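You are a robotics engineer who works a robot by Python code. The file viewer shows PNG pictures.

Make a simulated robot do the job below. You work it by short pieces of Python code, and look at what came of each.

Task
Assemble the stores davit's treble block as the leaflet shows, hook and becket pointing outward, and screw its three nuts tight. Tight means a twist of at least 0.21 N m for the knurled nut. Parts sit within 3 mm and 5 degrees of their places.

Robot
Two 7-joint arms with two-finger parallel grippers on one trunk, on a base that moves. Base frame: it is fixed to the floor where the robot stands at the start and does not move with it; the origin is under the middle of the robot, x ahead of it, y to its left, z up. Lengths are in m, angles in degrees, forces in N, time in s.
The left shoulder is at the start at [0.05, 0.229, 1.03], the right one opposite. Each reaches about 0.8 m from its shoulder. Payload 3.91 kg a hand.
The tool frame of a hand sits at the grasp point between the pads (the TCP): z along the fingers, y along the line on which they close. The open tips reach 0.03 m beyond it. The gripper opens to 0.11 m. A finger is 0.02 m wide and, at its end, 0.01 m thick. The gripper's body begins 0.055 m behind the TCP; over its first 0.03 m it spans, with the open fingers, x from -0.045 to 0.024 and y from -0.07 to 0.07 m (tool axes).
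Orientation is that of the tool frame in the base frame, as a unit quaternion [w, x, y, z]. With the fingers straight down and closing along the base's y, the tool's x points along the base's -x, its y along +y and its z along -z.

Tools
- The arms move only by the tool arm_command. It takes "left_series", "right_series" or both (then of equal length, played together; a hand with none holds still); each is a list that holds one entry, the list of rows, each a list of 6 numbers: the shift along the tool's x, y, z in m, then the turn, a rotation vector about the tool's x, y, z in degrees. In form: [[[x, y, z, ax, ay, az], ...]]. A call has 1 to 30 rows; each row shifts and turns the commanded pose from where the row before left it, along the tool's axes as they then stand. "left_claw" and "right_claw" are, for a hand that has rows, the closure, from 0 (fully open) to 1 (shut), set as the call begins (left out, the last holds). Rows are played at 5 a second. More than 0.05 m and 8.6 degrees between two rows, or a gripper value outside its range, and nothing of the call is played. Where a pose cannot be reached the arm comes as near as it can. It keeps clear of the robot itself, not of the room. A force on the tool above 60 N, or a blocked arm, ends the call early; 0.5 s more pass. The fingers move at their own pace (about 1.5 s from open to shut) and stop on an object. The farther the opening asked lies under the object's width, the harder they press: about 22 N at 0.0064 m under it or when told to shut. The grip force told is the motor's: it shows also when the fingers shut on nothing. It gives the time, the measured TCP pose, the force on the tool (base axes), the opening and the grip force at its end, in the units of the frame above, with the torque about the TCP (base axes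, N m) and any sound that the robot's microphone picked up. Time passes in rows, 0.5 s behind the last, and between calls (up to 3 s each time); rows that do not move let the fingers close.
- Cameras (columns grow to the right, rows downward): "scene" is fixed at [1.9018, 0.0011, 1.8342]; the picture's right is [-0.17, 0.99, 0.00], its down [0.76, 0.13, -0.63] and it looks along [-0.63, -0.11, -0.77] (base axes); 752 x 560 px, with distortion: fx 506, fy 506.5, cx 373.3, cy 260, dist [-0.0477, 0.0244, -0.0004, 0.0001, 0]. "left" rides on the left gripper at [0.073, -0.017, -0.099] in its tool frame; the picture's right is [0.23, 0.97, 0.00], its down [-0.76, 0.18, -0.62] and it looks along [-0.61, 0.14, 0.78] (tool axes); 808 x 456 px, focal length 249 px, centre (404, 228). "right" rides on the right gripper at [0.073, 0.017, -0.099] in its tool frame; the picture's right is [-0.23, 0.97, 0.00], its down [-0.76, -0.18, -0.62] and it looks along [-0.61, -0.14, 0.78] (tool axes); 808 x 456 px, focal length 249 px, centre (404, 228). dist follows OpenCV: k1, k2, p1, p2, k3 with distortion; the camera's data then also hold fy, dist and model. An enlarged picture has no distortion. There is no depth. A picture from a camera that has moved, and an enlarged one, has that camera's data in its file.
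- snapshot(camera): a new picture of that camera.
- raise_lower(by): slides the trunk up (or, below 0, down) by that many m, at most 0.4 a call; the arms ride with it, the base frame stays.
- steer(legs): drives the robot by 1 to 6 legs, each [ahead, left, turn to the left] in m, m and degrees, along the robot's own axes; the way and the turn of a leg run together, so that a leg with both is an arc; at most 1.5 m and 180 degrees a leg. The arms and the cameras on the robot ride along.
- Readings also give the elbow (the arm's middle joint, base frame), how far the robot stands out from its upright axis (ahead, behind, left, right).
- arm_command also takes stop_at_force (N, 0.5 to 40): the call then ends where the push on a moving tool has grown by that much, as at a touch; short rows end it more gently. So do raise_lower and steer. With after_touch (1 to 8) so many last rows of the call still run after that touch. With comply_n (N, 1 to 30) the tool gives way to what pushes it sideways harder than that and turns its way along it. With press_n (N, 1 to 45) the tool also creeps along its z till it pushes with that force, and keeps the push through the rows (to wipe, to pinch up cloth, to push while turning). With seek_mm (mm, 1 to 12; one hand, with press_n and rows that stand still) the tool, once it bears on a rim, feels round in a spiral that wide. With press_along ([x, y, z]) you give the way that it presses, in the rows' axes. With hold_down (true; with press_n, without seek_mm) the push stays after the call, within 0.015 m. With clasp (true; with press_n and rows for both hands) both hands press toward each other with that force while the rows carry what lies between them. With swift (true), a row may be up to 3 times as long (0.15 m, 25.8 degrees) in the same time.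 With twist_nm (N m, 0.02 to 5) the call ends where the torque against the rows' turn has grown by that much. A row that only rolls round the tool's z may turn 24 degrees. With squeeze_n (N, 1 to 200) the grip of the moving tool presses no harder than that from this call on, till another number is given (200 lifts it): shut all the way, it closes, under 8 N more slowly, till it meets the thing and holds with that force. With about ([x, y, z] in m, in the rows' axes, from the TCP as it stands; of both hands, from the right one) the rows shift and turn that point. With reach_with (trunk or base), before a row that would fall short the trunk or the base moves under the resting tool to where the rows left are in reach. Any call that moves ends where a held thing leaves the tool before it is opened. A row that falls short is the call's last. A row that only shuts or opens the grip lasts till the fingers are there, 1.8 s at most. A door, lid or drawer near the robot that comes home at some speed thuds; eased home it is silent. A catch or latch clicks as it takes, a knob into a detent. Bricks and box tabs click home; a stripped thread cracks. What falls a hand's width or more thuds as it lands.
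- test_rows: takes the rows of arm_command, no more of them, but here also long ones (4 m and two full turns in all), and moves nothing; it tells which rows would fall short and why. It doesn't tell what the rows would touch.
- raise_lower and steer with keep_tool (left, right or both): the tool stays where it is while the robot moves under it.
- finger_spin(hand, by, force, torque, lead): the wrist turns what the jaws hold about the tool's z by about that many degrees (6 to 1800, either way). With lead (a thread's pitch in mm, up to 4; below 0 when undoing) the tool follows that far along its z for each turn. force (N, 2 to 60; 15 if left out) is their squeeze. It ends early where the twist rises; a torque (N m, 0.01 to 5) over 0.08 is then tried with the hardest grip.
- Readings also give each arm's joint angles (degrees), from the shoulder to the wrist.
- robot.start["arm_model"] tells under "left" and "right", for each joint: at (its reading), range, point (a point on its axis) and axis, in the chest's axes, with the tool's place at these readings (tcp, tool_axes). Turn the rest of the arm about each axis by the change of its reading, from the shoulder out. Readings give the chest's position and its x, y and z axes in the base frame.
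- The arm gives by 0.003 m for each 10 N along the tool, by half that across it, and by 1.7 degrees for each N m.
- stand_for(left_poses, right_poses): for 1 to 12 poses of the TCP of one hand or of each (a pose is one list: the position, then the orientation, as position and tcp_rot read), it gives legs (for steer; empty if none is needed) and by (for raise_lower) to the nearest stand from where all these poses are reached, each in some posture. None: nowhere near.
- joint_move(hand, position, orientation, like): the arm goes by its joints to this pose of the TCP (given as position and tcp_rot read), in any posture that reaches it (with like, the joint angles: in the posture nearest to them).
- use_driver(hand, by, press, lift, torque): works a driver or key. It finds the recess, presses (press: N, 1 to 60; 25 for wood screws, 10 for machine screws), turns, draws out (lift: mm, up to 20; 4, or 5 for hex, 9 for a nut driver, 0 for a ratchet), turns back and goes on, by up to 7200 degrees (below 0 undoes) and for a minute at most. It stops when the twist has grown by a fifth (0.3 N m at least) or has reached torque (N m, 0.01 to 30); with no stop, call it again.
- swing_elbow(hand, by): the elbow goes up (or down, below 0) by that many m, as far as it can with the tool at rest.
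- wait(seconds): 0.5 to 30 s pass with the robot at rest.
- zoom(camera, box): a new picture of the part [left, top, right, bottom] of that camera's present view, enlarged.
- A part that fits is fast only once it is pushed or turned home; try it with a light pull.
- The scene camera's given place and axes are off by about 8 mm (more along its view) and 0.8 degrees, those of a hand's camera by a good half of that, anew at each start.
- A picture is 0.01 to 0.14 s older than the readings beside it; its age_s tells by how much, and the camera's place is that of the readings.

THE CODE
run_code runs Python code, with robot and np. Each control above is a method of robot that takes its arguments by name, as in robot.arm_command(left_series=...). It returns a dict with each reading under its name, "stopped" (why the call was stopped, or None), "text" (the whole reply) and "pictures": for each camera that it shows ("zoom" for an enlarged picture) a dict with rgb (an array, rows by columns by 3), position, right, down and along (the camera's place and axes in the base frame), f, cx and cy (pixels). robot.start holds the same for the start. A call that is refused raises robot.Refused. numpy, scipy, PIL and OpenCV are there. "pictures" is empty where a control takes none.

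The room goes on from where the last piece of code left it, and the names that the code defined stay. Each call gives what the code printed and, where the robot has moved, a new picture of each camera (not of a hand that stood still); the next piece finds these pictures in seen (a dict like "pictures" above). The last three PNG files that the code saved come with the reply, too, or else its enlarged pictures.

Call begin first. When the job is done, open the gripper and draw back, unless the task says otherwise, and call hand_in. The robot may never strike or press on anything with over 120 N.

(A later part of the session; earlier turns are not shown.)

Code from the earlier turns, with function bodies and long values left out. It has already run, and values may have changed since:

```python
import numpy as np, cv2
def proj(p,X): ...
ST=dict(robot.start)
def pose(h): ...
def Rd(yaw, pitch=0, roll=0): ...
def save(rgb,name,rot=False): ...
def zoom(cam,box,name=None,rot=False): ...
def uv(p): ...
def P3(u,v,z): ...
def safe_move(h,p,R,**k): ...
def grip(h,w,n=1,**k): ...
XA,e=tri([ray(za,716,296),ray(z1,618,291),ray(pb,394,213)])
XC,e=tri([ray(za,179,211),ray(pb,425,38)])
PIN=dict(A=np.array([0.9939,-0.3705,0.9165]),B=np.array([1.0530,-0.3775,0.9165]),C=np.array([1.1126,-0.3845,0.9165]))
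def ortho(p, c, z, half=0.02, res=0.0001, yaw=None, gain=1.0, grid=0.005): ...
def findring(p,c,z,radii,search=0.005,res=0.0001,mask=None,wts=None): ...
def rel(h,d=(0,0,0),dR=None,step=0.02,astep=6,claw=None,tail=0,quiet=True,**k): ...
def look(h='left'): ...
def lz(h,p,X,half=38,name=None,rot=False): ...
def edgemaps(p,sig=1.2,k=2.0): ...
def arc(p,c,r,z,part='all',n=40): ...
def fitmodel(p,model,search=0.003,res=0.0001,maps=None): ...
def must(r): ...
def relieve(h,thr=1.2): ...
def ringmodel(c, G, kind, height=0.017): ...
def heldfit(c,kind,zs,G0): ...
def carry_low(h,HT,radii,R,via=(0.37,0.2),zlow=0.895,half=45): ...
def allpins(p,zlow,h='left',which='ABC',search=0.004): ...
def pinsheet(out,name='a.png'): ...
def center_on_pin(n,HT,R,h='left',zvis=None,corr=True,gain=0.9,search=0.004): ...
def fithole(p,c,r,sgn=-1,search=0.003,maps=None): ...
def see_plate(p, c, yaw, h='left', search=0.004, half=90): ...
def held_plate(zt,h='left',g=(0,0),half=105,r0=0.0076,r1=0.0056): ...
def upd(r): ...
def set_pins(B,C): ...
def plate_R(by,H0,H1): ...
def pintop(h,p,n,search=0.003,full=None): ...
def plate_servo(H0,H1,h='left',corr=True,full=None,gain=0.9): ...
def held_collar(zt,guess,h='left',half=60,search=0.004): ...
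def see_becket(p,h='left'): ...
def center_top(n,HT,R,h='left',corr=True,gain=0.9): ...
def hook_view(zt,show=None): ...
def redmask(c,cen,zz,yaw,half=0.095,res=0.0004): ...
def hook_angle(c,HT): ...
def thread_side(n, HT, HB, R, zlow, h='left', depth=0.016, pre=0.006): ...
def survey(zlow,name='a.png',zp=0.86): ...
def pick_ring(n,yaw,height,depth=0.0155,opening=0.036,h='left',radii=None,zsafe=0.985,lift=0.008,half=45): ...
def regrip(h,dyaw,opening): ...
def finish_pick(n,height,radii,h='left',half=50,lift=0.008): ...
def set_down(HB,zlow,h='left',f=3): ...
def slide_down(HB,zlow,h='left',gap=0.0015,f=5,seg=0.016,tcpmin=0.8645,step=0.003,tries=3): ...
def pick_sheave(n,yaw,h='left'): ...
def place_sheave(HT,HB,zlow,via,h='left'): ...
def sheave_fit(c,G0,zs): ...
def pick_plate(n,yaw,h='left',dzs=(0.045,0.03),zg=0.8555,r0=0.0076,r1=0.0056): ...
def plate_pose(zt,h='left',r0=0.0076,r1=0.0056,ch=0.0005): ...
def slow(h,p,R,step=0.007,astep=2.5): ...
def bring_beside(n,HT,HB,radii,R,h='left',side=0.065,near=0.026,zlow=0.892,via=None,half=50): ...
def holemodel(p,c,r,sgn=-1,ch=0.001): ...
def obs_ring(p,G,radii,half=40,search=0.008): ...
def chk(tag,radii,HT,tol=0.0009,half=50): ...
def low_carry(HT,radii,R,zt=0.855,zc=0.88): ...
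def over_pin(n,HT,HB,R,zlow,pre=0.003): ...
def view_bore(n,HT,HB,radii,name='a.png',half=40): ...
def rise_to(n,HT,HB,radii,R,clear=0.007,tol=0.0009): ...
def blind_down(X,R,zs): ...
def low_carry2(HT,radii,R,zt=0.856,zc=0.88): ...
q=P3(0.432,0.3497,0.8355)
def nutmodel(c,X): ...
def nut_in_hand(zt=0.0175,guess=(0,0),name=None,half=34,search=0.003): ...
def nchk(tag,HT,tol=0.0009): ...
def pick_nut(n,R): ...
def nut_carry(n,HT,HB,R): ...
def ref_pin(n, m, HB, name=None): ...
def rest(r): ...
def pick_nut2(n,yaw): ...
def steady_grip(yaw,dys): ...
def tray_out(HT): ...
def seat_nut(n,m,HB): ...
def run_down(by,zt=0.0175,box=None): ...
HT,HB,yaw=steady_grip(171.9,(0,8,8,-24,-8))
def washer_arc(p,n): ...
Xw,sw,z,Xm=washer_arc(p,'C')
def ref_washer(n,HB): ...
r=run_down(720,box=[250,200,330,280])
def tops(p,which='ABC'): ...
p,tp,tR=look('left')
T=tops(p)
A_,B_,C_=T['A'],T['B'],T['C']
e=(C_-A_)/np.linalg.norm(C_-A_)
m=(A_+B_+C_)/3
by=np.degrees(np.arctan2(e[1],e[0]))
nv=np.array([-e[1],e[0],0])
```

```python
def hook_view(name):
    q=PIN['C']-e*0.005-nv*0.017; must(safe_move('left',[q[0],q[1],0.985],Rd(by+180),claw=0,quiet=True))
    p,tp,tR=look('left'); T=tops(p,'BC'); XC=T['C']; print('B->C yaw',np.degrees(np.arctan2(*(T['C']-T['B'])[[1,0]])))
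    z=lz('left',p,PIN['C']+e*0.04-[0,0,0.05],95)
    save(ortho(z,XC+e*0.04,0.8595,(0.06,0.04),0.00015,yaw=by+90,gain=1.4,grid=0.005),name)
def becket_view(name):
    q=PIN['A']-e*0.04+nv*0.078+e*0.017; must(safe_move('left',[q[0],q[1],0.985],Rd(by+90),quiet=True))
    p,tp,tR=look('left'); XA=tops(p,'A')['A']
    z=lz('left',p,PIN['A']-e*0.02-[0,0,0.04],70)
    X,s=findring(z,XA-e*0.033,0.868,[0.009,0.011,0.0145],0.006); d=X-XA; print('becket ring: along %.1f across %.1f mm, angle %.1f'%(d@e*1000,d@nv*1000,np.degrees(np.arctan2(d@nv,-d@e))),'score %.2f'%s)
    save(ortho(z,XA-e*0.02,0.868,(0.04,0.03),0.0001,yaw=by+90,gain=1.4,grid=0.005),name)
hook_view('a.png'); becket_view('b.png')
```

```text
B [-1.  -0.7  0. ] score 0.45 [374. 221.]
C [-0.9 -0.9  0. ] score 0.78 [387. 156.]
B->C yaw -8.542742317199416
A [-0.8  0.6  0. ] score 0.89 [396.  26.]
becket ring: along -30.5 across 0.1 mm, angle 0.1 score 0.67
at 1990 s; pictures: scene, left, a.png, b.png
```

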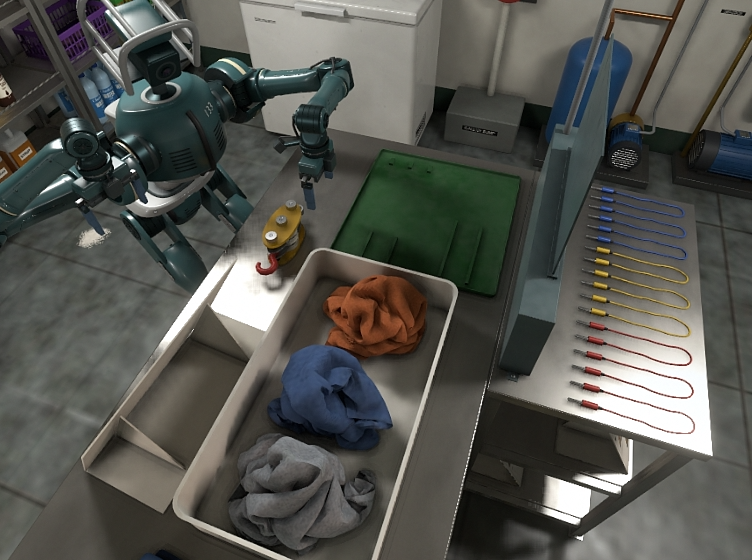

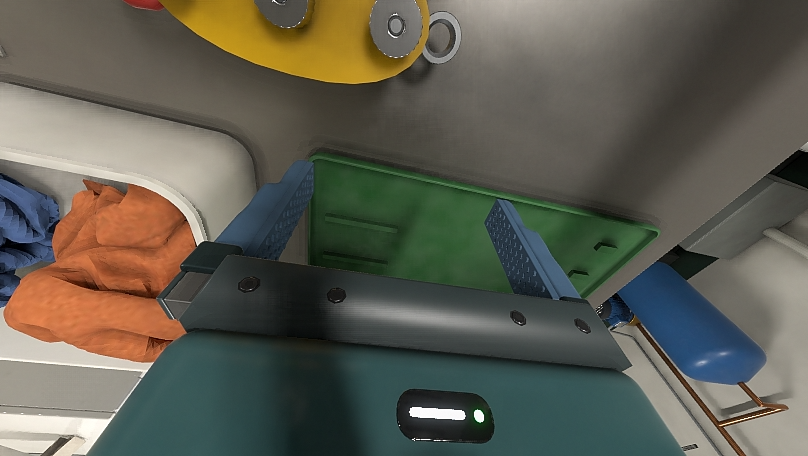

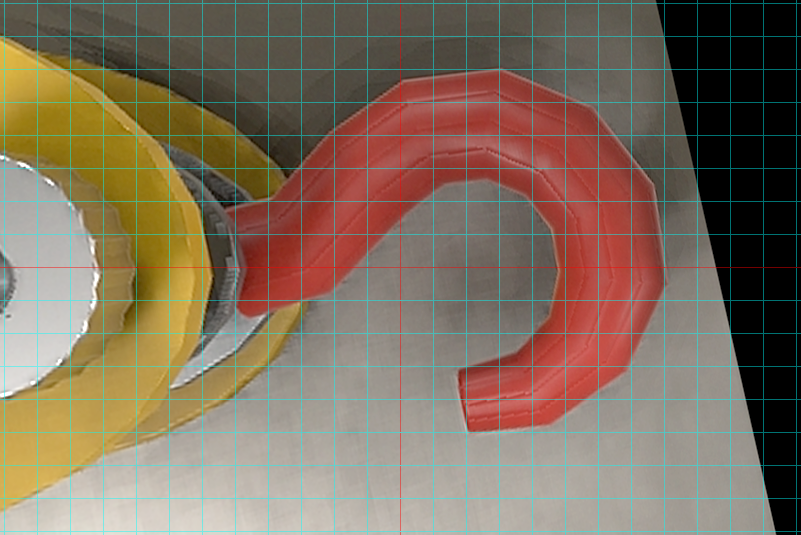

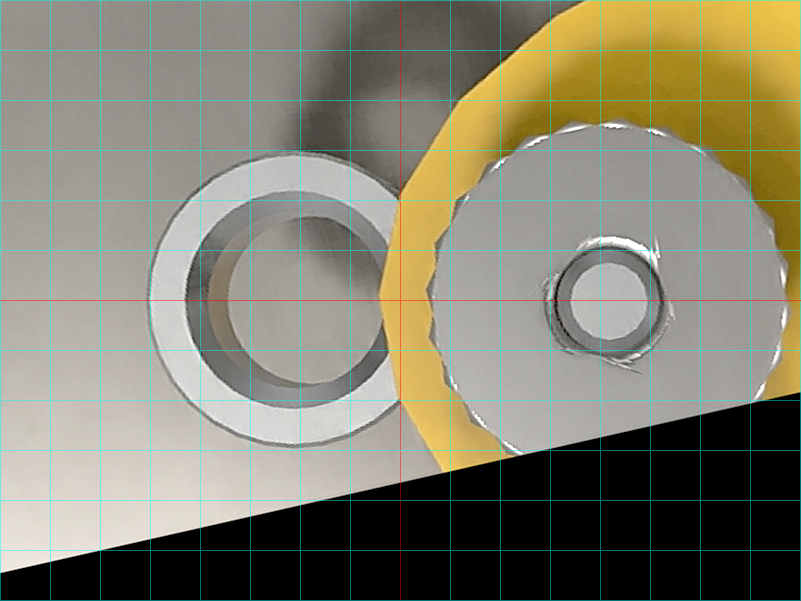

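```python
def on_nut(n,ztop,ztcp=0.9345,yaw=None):
    Rn=Rd(by+180 if yaw is None else yaw)
    p0,_=pose('left')
    if p0[2]<0.96: must(rel('left',(0,0,0.965-p0[2]),step=0.01,stop_at_force=6))
    must(safe_move('left',[PIN[n][0],PIN[n][1],0.965],Rn,claw=1-0.044/0.11,quiet=True))
    for zz in (0.95,ztcp):
        p,tp,tR=look('left'); H=nut_in_hand(tp[2]-ztop,search=0.005); d=tR.apply([H[0],H[1],0])
        must(rel('left',(d[0],d[1],zz-tp[2]),Rn*tR.inv(),step=0.004,stop_at_force=4))
    for i in range(3):
        p,tp,tR=look('left'); H=nut_in_hand(tp[2]-ztop); d=tR.apply([H[0],H[1],0])
        if np.linalg.norm(H[:2])<0.0006: break
        rel('left',(d[0]*0.8,d[1]*0.8,0))
    print(tp)
on_nut('C',0.9165,0.936)
r=upd(robot.finger_spin(hand='left',by=1000,force=15,lead=1.25,torque=0.3)); print(r['stopped'],rest(r),ST['left_position'],ST['left_joint angles'],ST['left_grip_width'],ST['clock'])
H=nut_in_hand(0.019,name='a.png'); zoom('scene',[250,200,330,280],'b.png')
```

```text
nut in hand [-0.6   0.6  49.24] score 0.69 w 0.0438
nut in hand [-0.8   0.1  34.47] score 0.67 w 0.0438
nut in hand [-0.1 -0.1 19.3] score 0.65 w 0.0438
[ 1.1123 -0.3896  0.9358]
it turns too hard, or the strokes slip, at about 0.28 N m ['stops so far: 2', 'fingers rolled: 590.0', 'strokes: 6', 'stopped: it turns too hard, or the strokes slip, at about 0.28 N m'] [1.1116, -0.3885, 0.9343] [98.7, -0.3, -84.5, 76.8, -82.7, 97.1, -64.1] 0.0442 2045.5
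nut in hand [ 0.2 -0.3 19. ] score 0.58 w 0.0442
at 2046 s; pictures: scene, left, a.png, b.png
```

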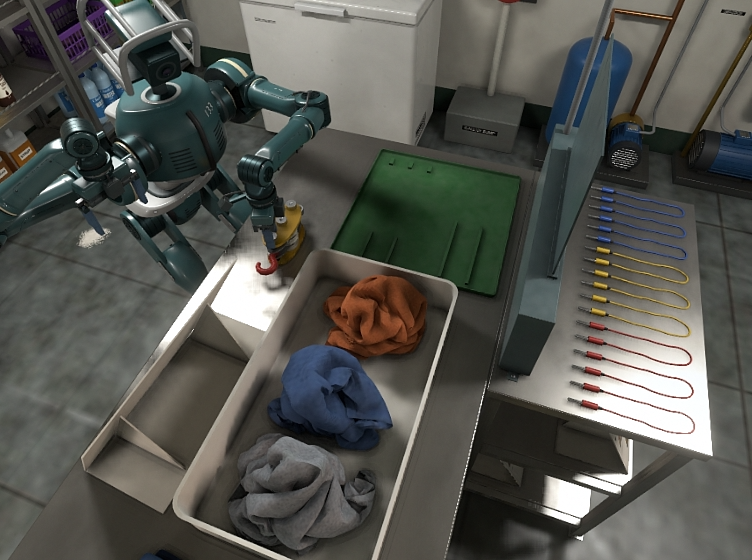

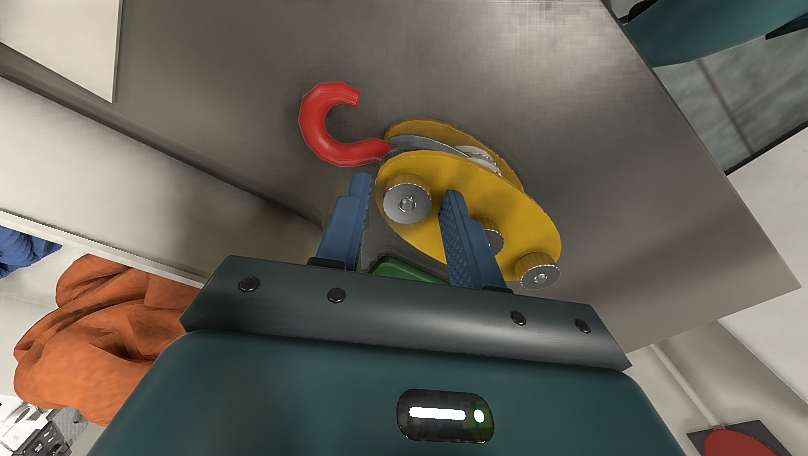

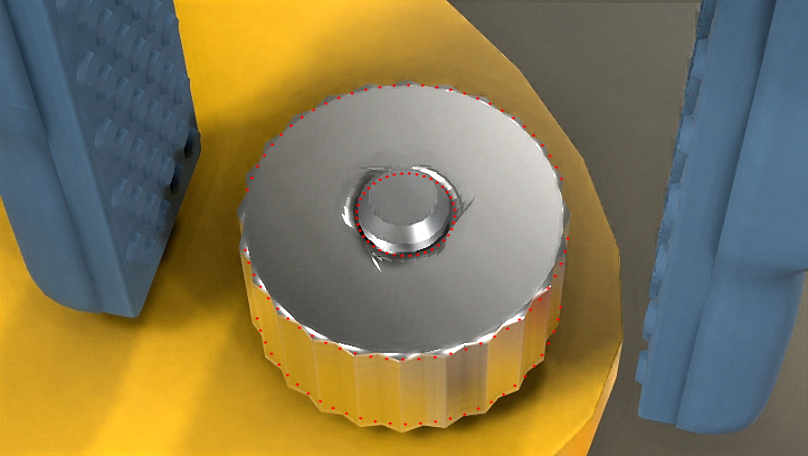

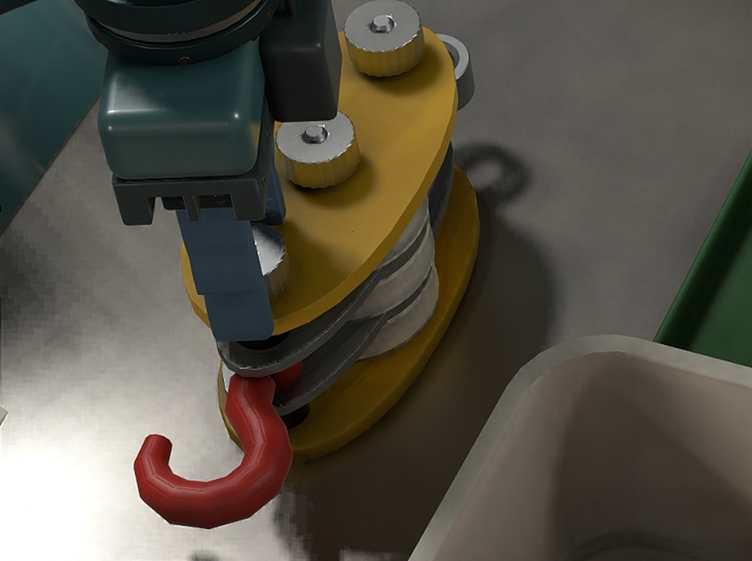

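```python
def tz(n=3):
    v=[]
    for i in range(n):
        r=upd(robot.wait(seconds=0.5)); v.append(r['left_ft_torque'][2])
    return float(np.mean(v)),v
def twist_test(goal=0.31,step=1.5,maxdeg=30):
    t0,v=tz(); print('open',t0,v)
    grip('left',0.0,n=6,squeeze_n=200); t,v=tz(2); print('gripped',t,ST['left_mean force'])
    tot=0; best=0
    while tot<maxdeg:
        r=upd(robot.arm_command(left_series=[[[0,0,0,0,0,step],[0.0]*6]])); tot+=step
        t,v=tz(2); t-=t0; best=max(best,t); print('%.1f deg: %.3f N m'%(tot,t),v,ST['left_mean force'],ST['left_grip_width'])
        if r['stopped'] or t>=goal: break
    return best
p,tp,tR=look('left'); z0=lz('left',p,PIN['C'],34)
best=twist_test(maxdeg=12)
zoom('scene',[250,200,330,280],'b.png')
```

```text
open 0.006666666666666667 [0.01, -0.01, 0.02]
left grip 0.0269 force 22.0 None
gripped -0.01 [-0.12, 0.04, -0.01]
1.5 deg: 0.063 N m [0.1, 0.04] [0.28, -2.4, 0.0] 0.0269
3.0 deg: 0.088 N m [0.09, 0.1] [-0.22, -0.25, 0.1] 0.0269
4.5 deg: 0.088 N m [0.11, 0.08] [0.31, -0.04, -0.03] 0.0269
6.0 deg: 0.108 N m [0.13, 0.1] [-0.28, -0.13, 0.25] 0.0269
7.5 deg: 0.138 N m [0.2, 0.09] [-0.01, 0.0, 0.37] 0.0269
9.0 deg: 0.063 N m [0.1, 0.04] [0.06, 0.45, 0.58] 0.0269
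10.5 deg: 0.103 N m [0.13, 0.09] [-0.09, -0.06, -0.19] 0.0269
12.0 deg: 0.093 N m [0.13, 0.07] [0.34, -0.43, 0.15] 0.0269
at 2063 s; pictures: scene, left, b.png
```

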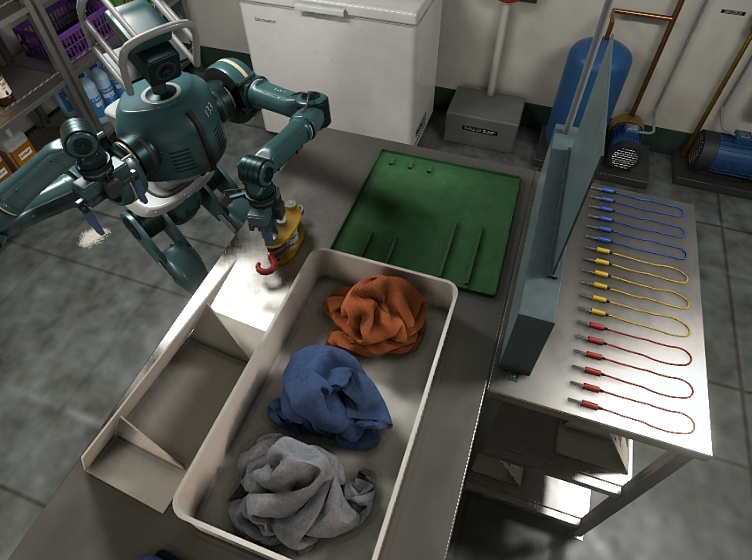

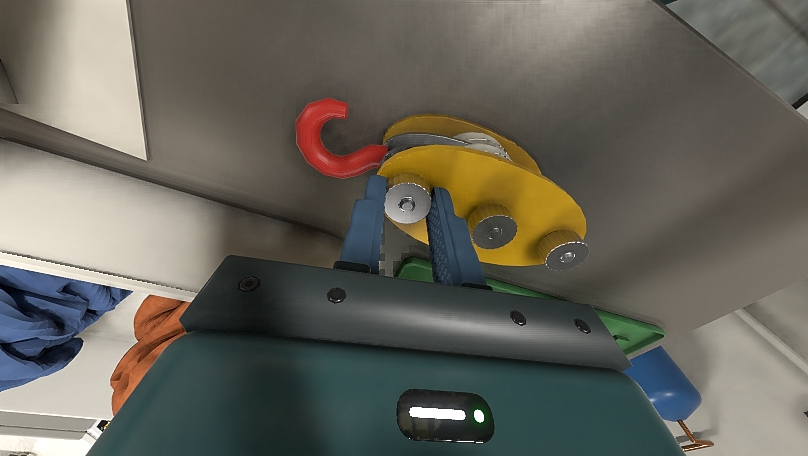

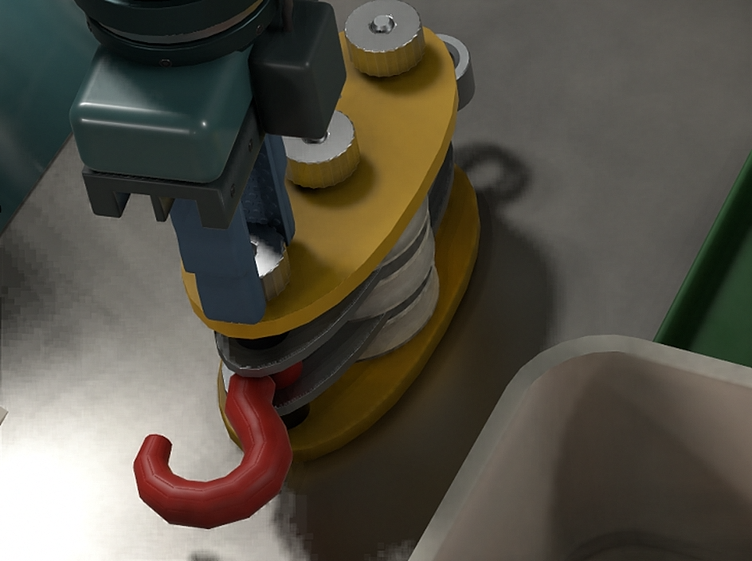

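```python
p,tp,tR=look('left'); z1=lz('left',p,PIN['C'],34)
def nut_top(z,n,zt=0.9148):
    c=np.array([PIN[n][0],PIN[n][1],zt]); d,s,Xm=fitmodel(z,[arc(z,c,0.0141,zt-0.0005,'all',90),arc(z,c,0.00425,zt-0.0005,'near',30)],0.003,0.0001,edgemaps(z,sig=2.0)); return c+d
ims=[ortho(z,nut_top(z,'C'),0.9148,0.017,0.00008,yaw=by+90,gain=1.0,grid=0) for z in (z0,z1)]
save(np.hstack(ims),'a.png')
```

```text
at 2063 s; pictures: scene, a.png
```

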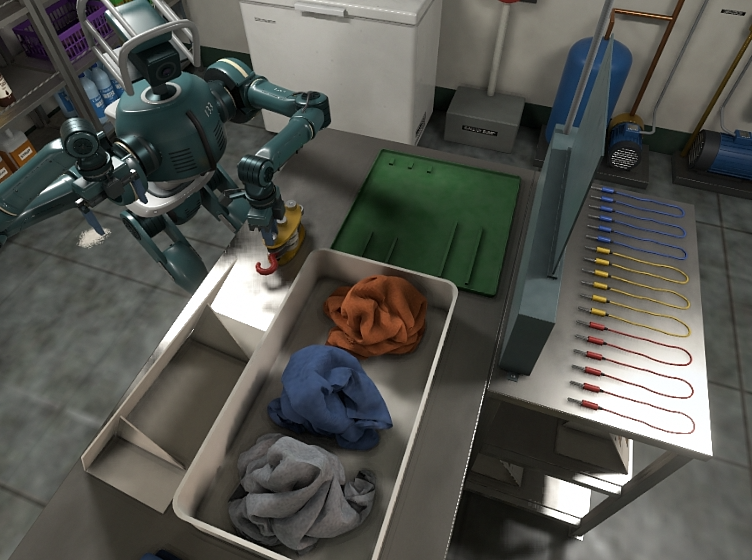

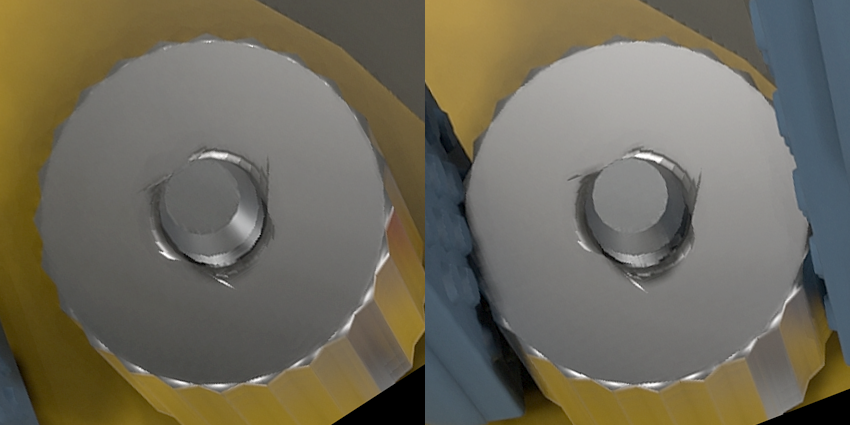

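```python
tot=12
for i in range(8):
    r=upd(robot.arm_command(left_series=[[[0,0,0,0,0,2.0]]*4],twist_nm=0.4)); tot+=8
    t1=r['left_ft_torque'][2]; t,v=tz(3)
    print(tot,'deg J7',ST['left_joint angles'][6],'end',t1,'rest %.3f'%t,v,ST['left_mean force'],ST['left_grip_width'],r['stopped'],[l for l in rest(r) if 'heard' in l or 'twist' in l])
    if r['stopped'] or t>0.28: break
p,tp,tR=look('left'); z2=lz('left',p,PIN['C'],34)
ims=[ortho(z,nut_top(z,'C'),0.9148,0.017,0.00008,yaw=by+90,gain=1.0,grid=0) for z in (z1,z2)]
save(np.hstack(ims),'a.png'); zoom('scene',[250,200,330,280],'b.png')
```

```text
20 deg J7 -84.1 end 0.3 rest 0.110 [0.12, 0.12, 0.09] [-0.24, -0.15, -0.13] 0.0271 None []
28 deg J7 -92.2 end 0.29 rest 0.113 [0.15, 0.11, 0.08] [-0.34, -0.01, -0.05] 0.0271 None []
36 deg J7 -99.9 end 0.36 rest 0.123 [0.17, 0.12, 0.08] [2.91, 0.42, -0.01] 0.0271 None []
44 deg J7 -107.8 end 0.36 rest 0.140 [0.19, 0.12, 0.11] [-0.48, 2.76, -0.43] 0.0271 None []
52 deg J7 -115.8 end 0.37 rest 0.133 [0.19, 0.12, 0.09] [-0.31, -0.1, -0.1] 0.0271 None []
60 deg J7 -124.0 end 0.41 rest 0.150 [0.19, 0.13, 0.13] [0.58, -2.7, -0.01] 0.0271 None []
68 deg J7 -131.7 end 0.25 rest 0.127 [0.19, 0.09, 0.1] [2.84, -0.71, 0.11] 0.0278 None []
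76 deg J7 -139.7 end 0.17 rest 0.083 [0.1, 0.06, 0.09] [0.11, 0.08, -0.1] 0.0281 None []
at 2089 s; pictures: scene, left, a.png, b.png
```

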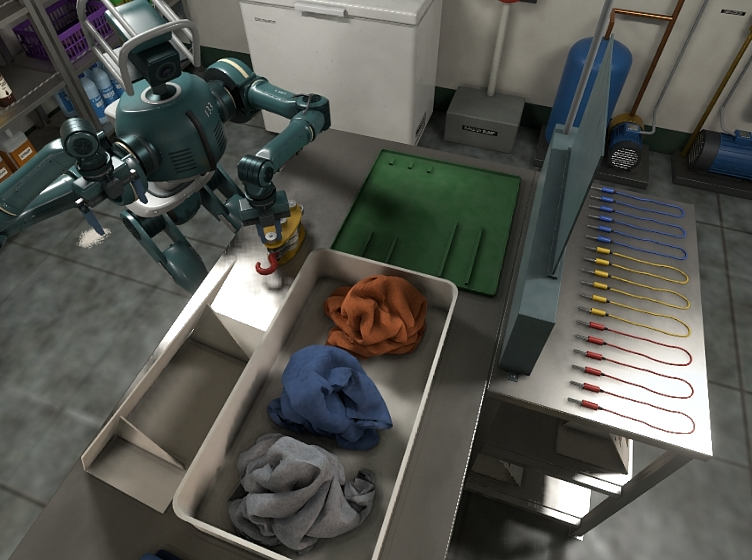

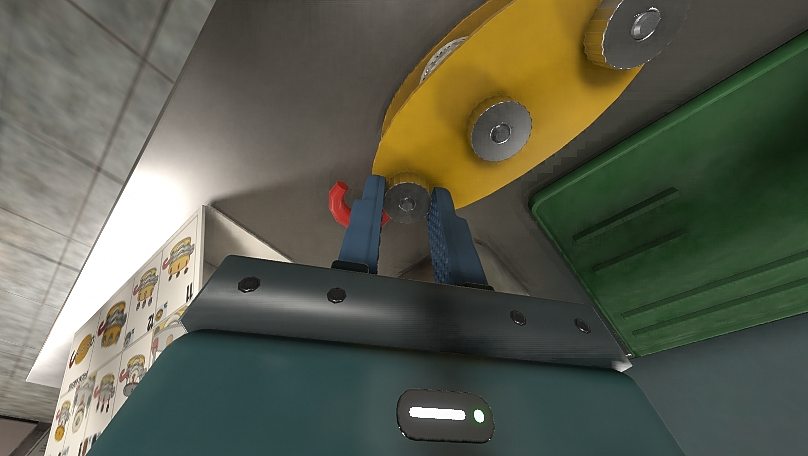

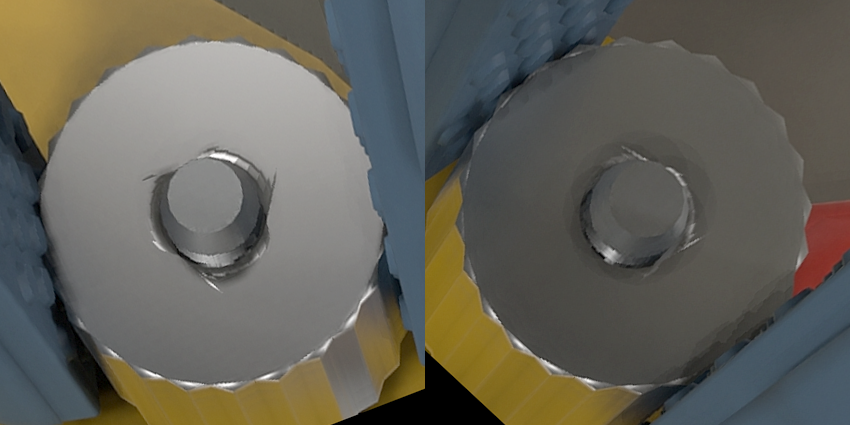

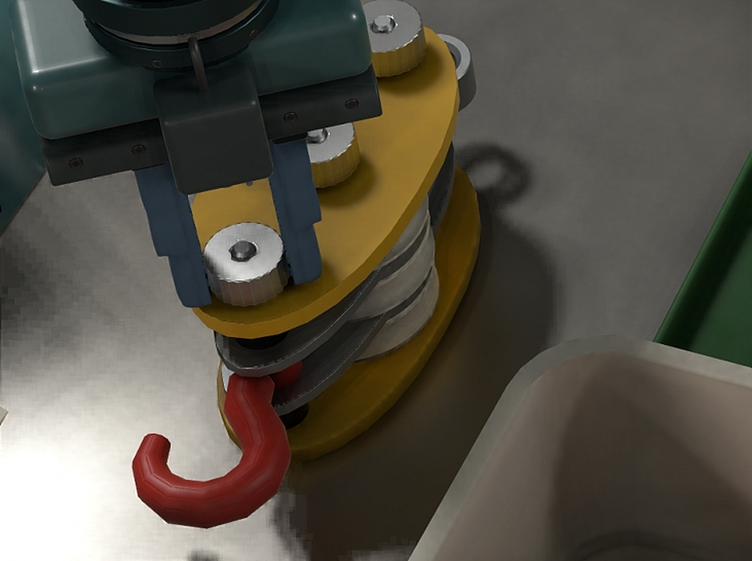

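```python
grip('left',0.044,n=2)
must(rel('left',(0,0,0.03),step=0.01,stop_at_force=6))
on_nut('B',0.9146,0.9335,yaw=by+180)
def tighten(n,goal=0.34,maxsteps=12):
    p,tp,tR=look('left'); za=lz('left',p,PIN[n],34)
    grip('left',0.0,n=6,squeeze_n=200); tot=0; hist=[]
    for i in range(maxsteps):
        r=upd(robot.arm_command(left_series=[[[0,0,0,0,0,2.0]]*4],twist_nm=0.45)); tot+=8
        t1=r['left_ft_torque'][2]; hist.append(t1); w=ST['left_grip_width']
        print(tot,'deg: twist',t1,'F',ST['left_wrist_force'],'w',w,r['stopped'],[l for l in rest(r) if 'heard' in l])
        if r['stopped'] or (len(hist)>1 and np.mean(hist[-2:])>=goal): break
        upd(robot.wait(seconds=1.0))
    upd(robot.wait(seconds=1.0)); grip('left',0.044,n=2)
    p,tp,tR=look('left'); zb=lz('left',p,PIN[n],34)
    save(np.hstack([ortho(z,nut_top(z,n),0.9148,0.017,0.00008,yaw=by+90,gain=1.0,grid=0) for z in (za,zb)]),'a.png'); zoom('scene',[250,200,330,280],'b.png')
    return hist
hB=tighten('B',maxsteps=9)
```

```text
left grip 0.044 force 0.0 None
nut in hand [ 0.1   0.6  51.38] score 0.64 w 0.044
nut in hand [-0.6  -1.5  34.94] score 0.63 w 0.044
nut in hand [ 0.7   0.6  18.72] score 0.59 w 0.044
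nut in hand [ 0.6   0.5  18.78] score 0.58 w 0.044
nut in hand [ 0.4  -0.8  17.49] score 0.58 w 0.044
[ 1.0517 -0.3808  0.9321]
left grip 0.0282 force 22.4 None
8 deg: twist 0.13 F [-2.9, -2.2, 0.0] w 0.0282 None []
16 deg: twist 0.09 F [-0.2, -2.1, -2.6] w 0.0282 None []
24 deg: twist 0.01 F [-1.0, -1.4, -0.7] w 0.0274 None []
32 deg: twist 0.18 F [-0.4, 0.2, -0.5] w 0.027 None []
40 deg: twist 0.14 F [3.2, -1.7, -0.2] w 0.0271 None []
48 deg: twist 0.16 F [-0.7, -0.7, 0.0] w 0.0271 None []
56 deg: twist 0.26 F [3.2, -1.5, 0.6] w 0.0272 None []
64 deg: twist 0.24 F [3.2, 0.2, -1.3] w 0.0271 None []
72 deg: twist 0.1 F [0.5, 0.4, 3.1] w 0.0272 None []
left grip 0.0441 force 0.0 None
at 2131 s; pictures: scene, left, a.png, b.png
```

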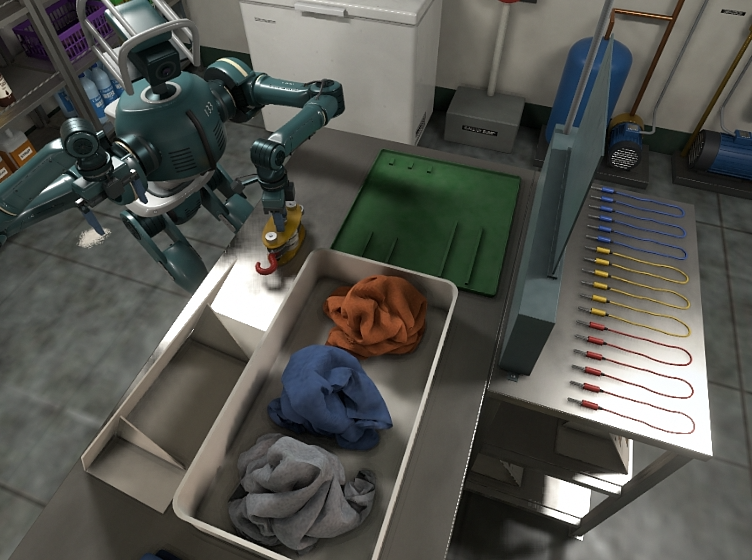

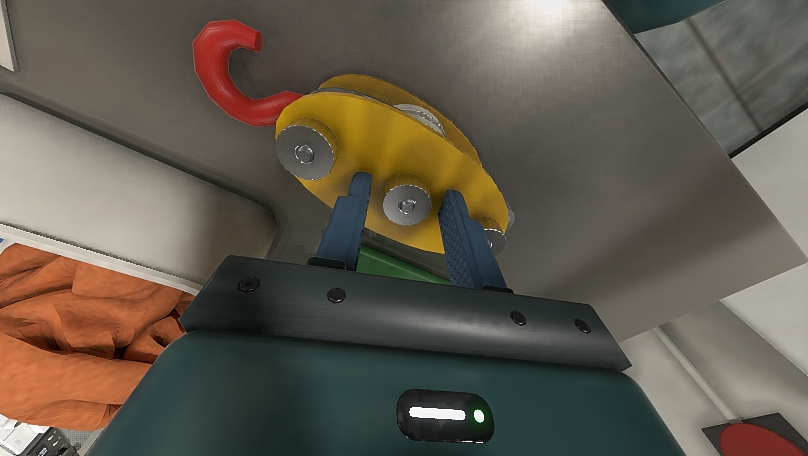

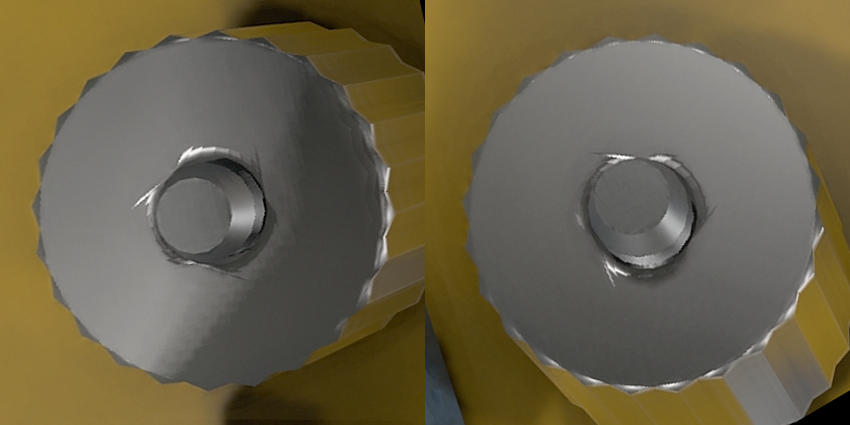

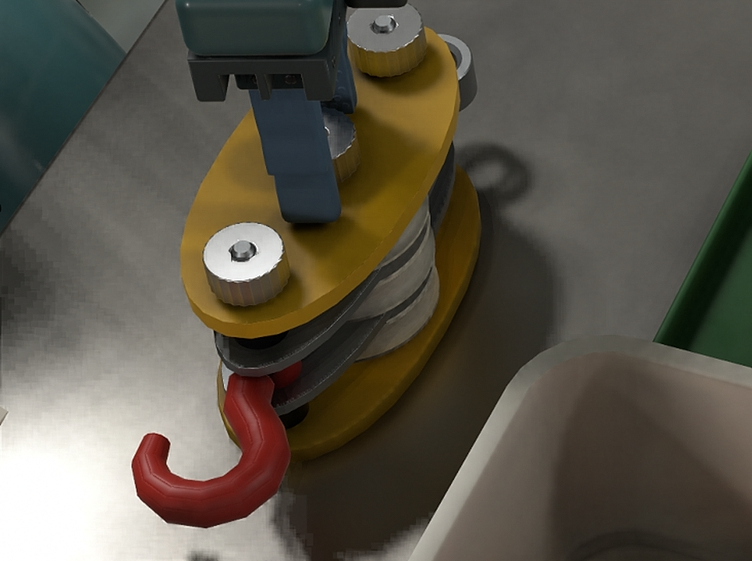

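```python
def steady_turn(n,nm=0.32,rows=30,step=2.0):
    p,tp,tR=look('left'); za=lz('left',p,PIN[n],34)
    grip('left',0.0,n=6,squeeze_n=200); j0=ST['left_joint angles'][6]; print('start twist',ST['left_ft_torque'][2])
    r=upd(robot.arm_command(left_series=[[[0,0,0,0,0,step]]*rows],twist_nm=nm))
    print('turned %.1f'%(j0-ST['left_joint angles'][6]),'twist',r['left_ft_torque'],'F',ST['left_wrist_force'],'w',ST['left_grip_width'],r['stopped'],rest(r))
    upd(robot.wait(seconds=1.0)); grip('left',0.044,n=2)
    p,tp,tR=look('left'); zb=lz('left',p,PIN[n],34)
    save(np.hstack([ortho(z,nut_top(z,n),0.9148,0.017,0.00008,yaw=by+90,gain=1.0,grid=0) for z in (za,zb)]),'a.png'); zoom('scene',[250,200,330,280],'b.png')
    return r
must(upd(robot.arm_command(left_series=[[[0,0,0,0,0,-15.0]]*2])))
p,tp,tR=look('left'); H=nut_in_hand(tp[2]-0.9146); d=tR.apply([H[0],H[1],0]); rel('left',(d[0]*0.8,d[1]*0.8,0))
r=steady_turn('B')
```

```text
nut in hand [-0.7 -0.3 18.7] score 0.48 w 0.0441
left grip 0.0275 force 21.9 None
start twist 0.02
turned 34.3 twist [0.02, 0.0, -0.06] F [0.6, 0.9, -0.4] w 0.0274 stopped in row 18 (left hand): the torque grew by the amount asked; the commanded pose is now the measured one ["left joints allow a turn about the tool's z of: [100.0, -280.0]", 'stops so far: 2', 'stopped in row 18 (left hand): the torque grew by the amount asked; the commanded pose is now the measured one']
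left grip 0.044 force 0.1 None
at 2143 s; pictures: scene, left, a.png, b.png
```

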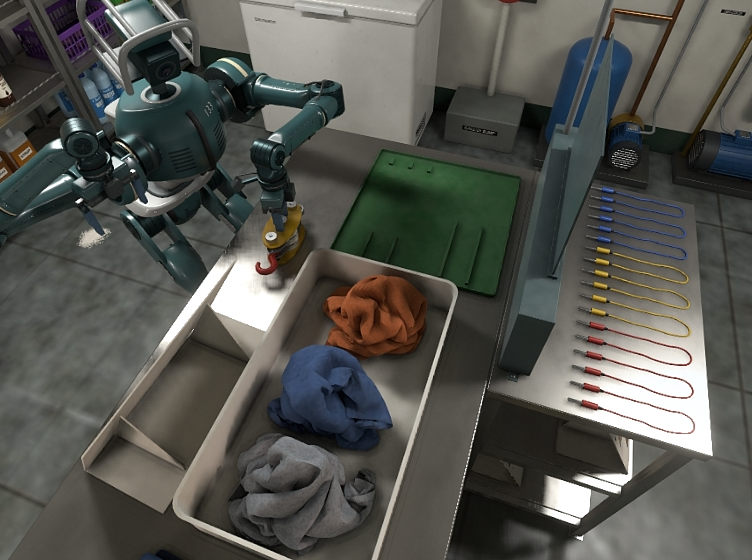

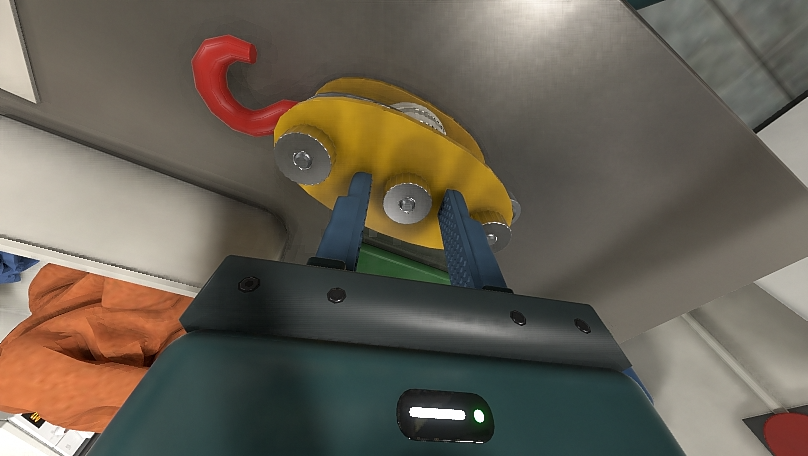

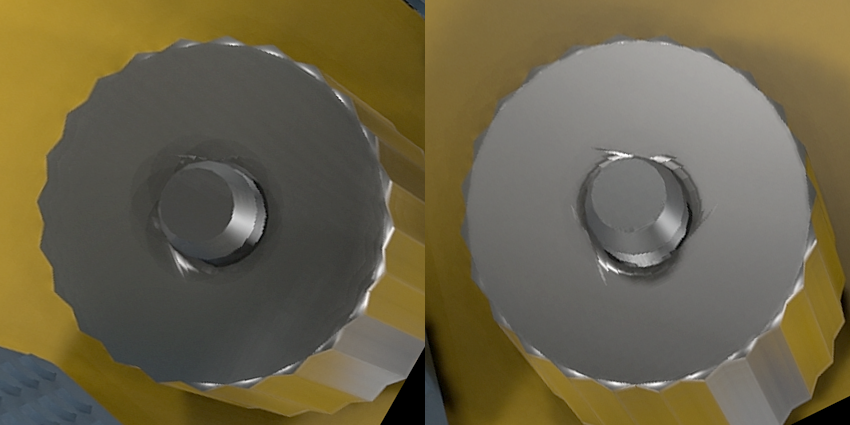

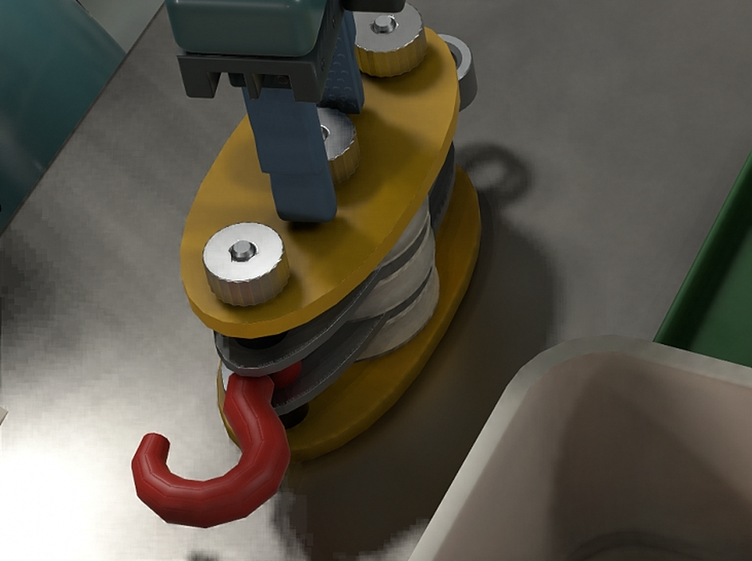

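```python
must(rel('left',(0,0,0.03),step=0.01,stop_at_force=6))
on_nut('A',0.9146,0.9335,yaw=by+200)
r=steady_turn('A')
```

```text
nut in hand [ 0.1   1.1  50.37] score 0.70 w 0.044
nut in hand [ 1.   -1.1  35.58] score 0.69 w 0.044
nut in hand [-1.   -0.2  17.95] score 0.61 w 0.044
nut in hand [-0.1  -0.   18.34] score 0.63 w 0.044
[ 0.9933 -0.369   0.9329]
left grip 0.0272 force 21.9 None
start twist -0.01
turned 55.1 twist [0.02, -0.1, -0.09] F [1.1, 0.3, -1.0] w 0.0272 stopped in row 30 (left hand): the torque grew by the amount asked; the commanded pose is now the measured one ["left joints allow a turn about the tool's z of: [140.0, -200.0]", 'stops so far: 2', 'stopped in row 30 (left hand): the torque grew by the amount asked; the commanded pose is now the measured one']
left grip 0.044 force 0.1 None
at 2167 s; pictures: scene, left, a.png, b.png
```

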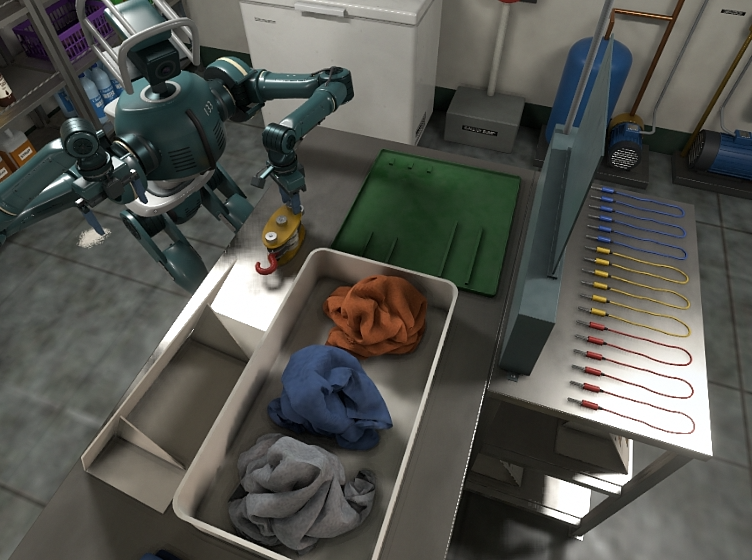

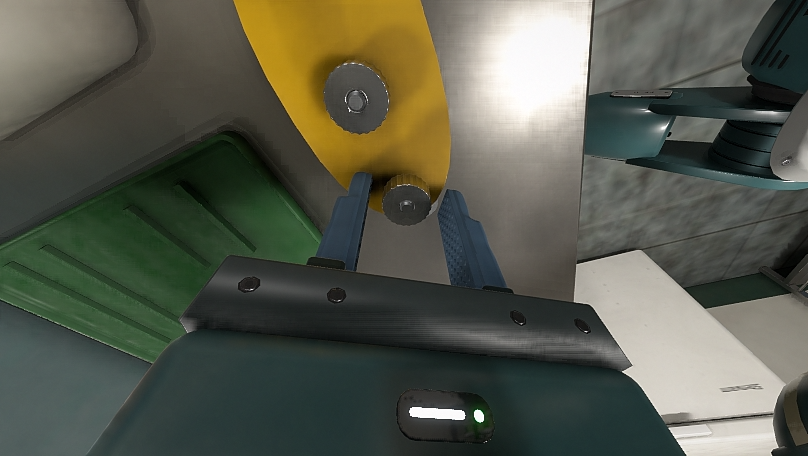

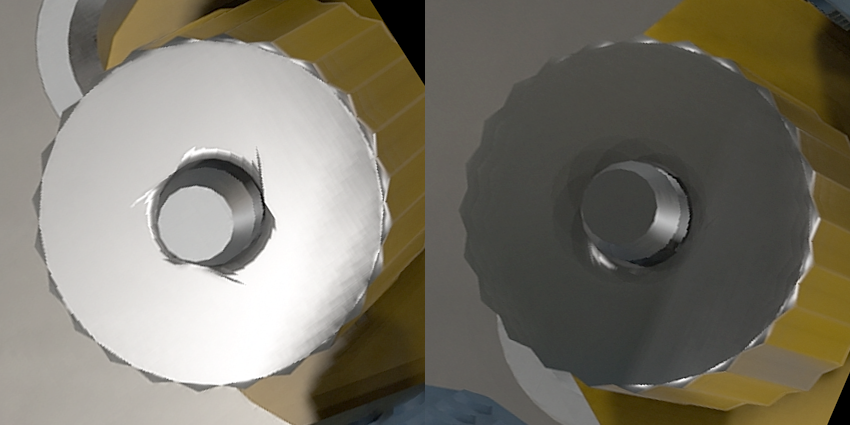

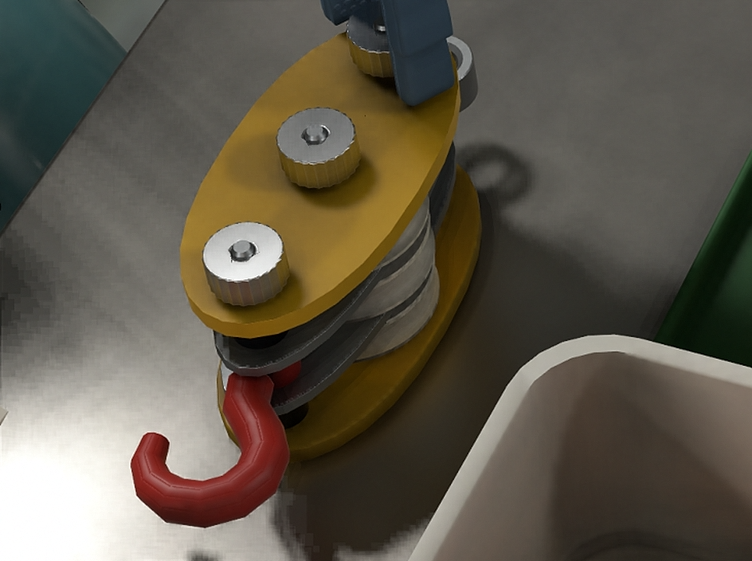

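```python
def tighten2(n,goal=0.33,maxsteps=8):
    p,tp,tR=look('left'); za=lz('left',p,PIN[n],34)
    grip('left',0.0,n=6,squeeze_n=200); tot=0; hist=[]
    for i in range(maxsteps):
        r=upd(robot.arm_command(left_series=[[[0,0,0,0,0,2.0]]*4],twist_nm=0.45)); tot+=8
        t1=r['left_ft_torque'][2]; hist.append(t1); w=ST['left_grip_width']
        print(tot,'deg: twist',t1,'F',ST['left_wrist_force'],'w',w,r['stopped'],[l for l in rest(r) if 'heard' in l])
        if r['stopped'] or (len(hist)>1 and np.mean(hist[-2:])>=goal): break
        upd(robot.wait(seconds=1.5))
    upd(robot.wait(seconds=1.0)); grip('left',0.044,n=2)
    must(upd(robot.arm_command(left_series=[[[0,0,0,0,0,-8.0]]*(tot//8)])))
    p,tp,tR=look('left'); zb=lz('left',p,PIN[n],34)
    save(np.hstack([ortho(z,nut_top(z,n),0.9148,0.017,0.00008,yaw=by+90,gain=1.3,grid=0) for z in (za,zb)]),'a.png'); zoom('scene',[250,200,330,280],'b.png')
    return hist
must(upd(robot.arm_command(left_series=[[[0,0,0,0,0,-15.0]]*3])))
p,tp,tR=look('left'); H=nut_in_hand(tp[2]-0.9146); d=tR.apply([H[0],H[1],0]); rel('left',(d[0]*0.8,d[1]*0.8,0))
hA=tighten2('A',maxsteps=6)
```

```text
nut in hand [-0.  -0.4 17.7] score 0.58 w 0.044
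left grip 0.0275 force 22.0 None
8 deg: twist 0.23 F [-0.8, 1.1, 2.7] w 0.0273 None []
16 deg: twist 0.32 F [-0.4, 2.2, 1.5] w 0.0271 None []
24 deg: twist 0.35 F [0.1, -0.2, 0.6] w 0.0271 None []
left grip 0.0439 force 0.2 None
at 2182 s; pictures: scene, left, a.png, b.png
```

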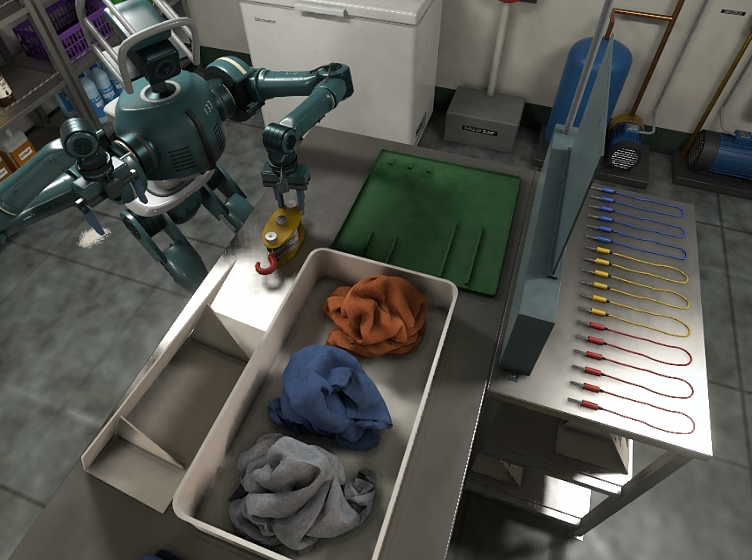

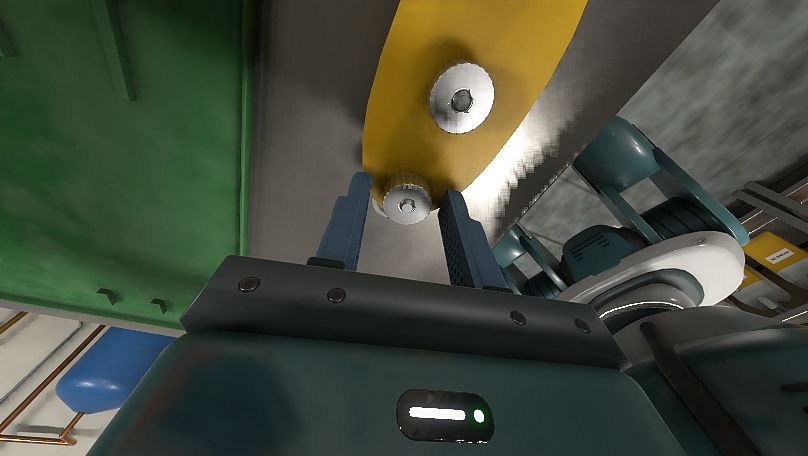

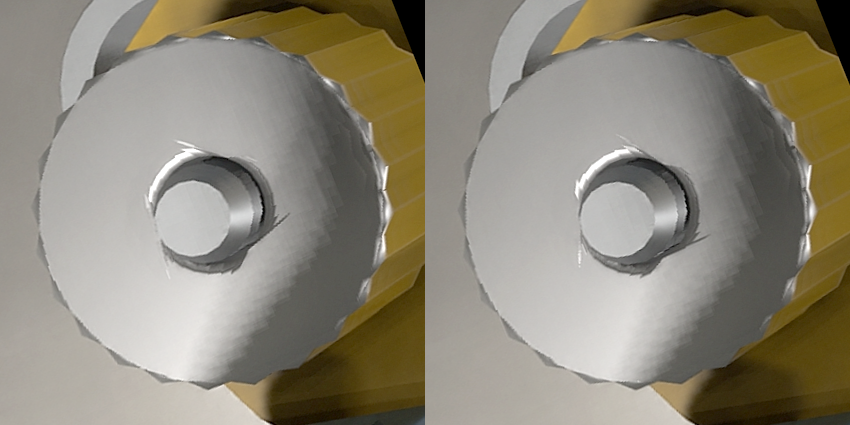

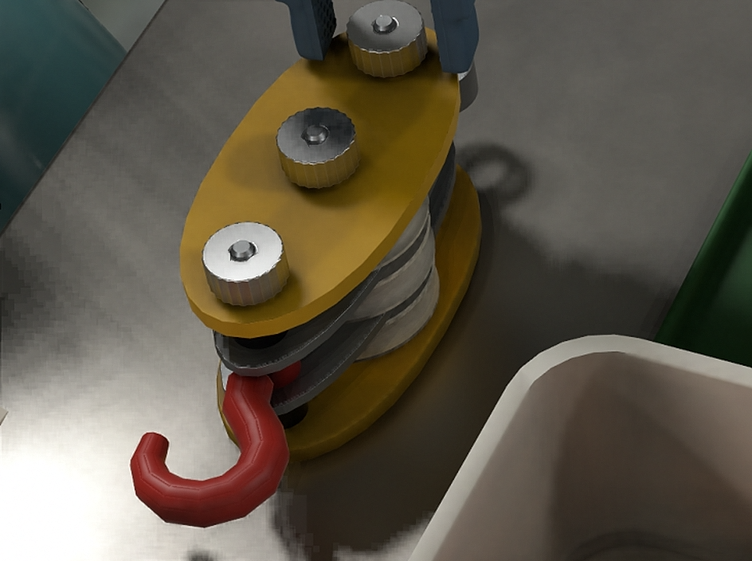

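```python
must(rel('left',(0,0,0.03),step=0.01,stop_at_force=6))
on_nut('B',0.9146,0.9335,yaw=by+195)
hB=tighten2('B',maxsteps=7)
```

```text
nut in hand [-1.8   0.3  49.31] score 0.70 w 0.0439
nut in hand [ 0.5   0.2  35.86] score 0.69 w 0.0439
nut in hand [ 0.6  -0.2  19.81] score 0.66 w 0.0439
nut in hand [-0.1  -0.3  19.07] score 0.66 w 0.0439
[ 1.0529 -0.3795  0.9337]
left grip 0.028 force 22.2 None
8 deg: twist 0.05 F [2.0, -2.6, 0.7] w 0.028 None []
16 deg: twist 0.11 F [0.4, -3.4, -0.1] w 0.0272 None []
24 deg: twist 0.27 F [-0.1, -3.0, 0.9] w 0.0272 None []
32 deg: twist 0.27 F [-0.1, -1.2, -0.2] w 0.0272 None []
40 deg: twist 0.28 F [-0.5, -3.6, -0.3] w 0.0271 None []
48 deg: twist 0.34 F [4.1, -1.7, -0.2] w 0.0271 None []
56 deg: twist 0.28 F [0.2, 0.2, 1.7] w 0.0276 None []
left grip 0.0438 force 0.1 None
at 2219 s; pictures: scene, left, a.png, b.png
```

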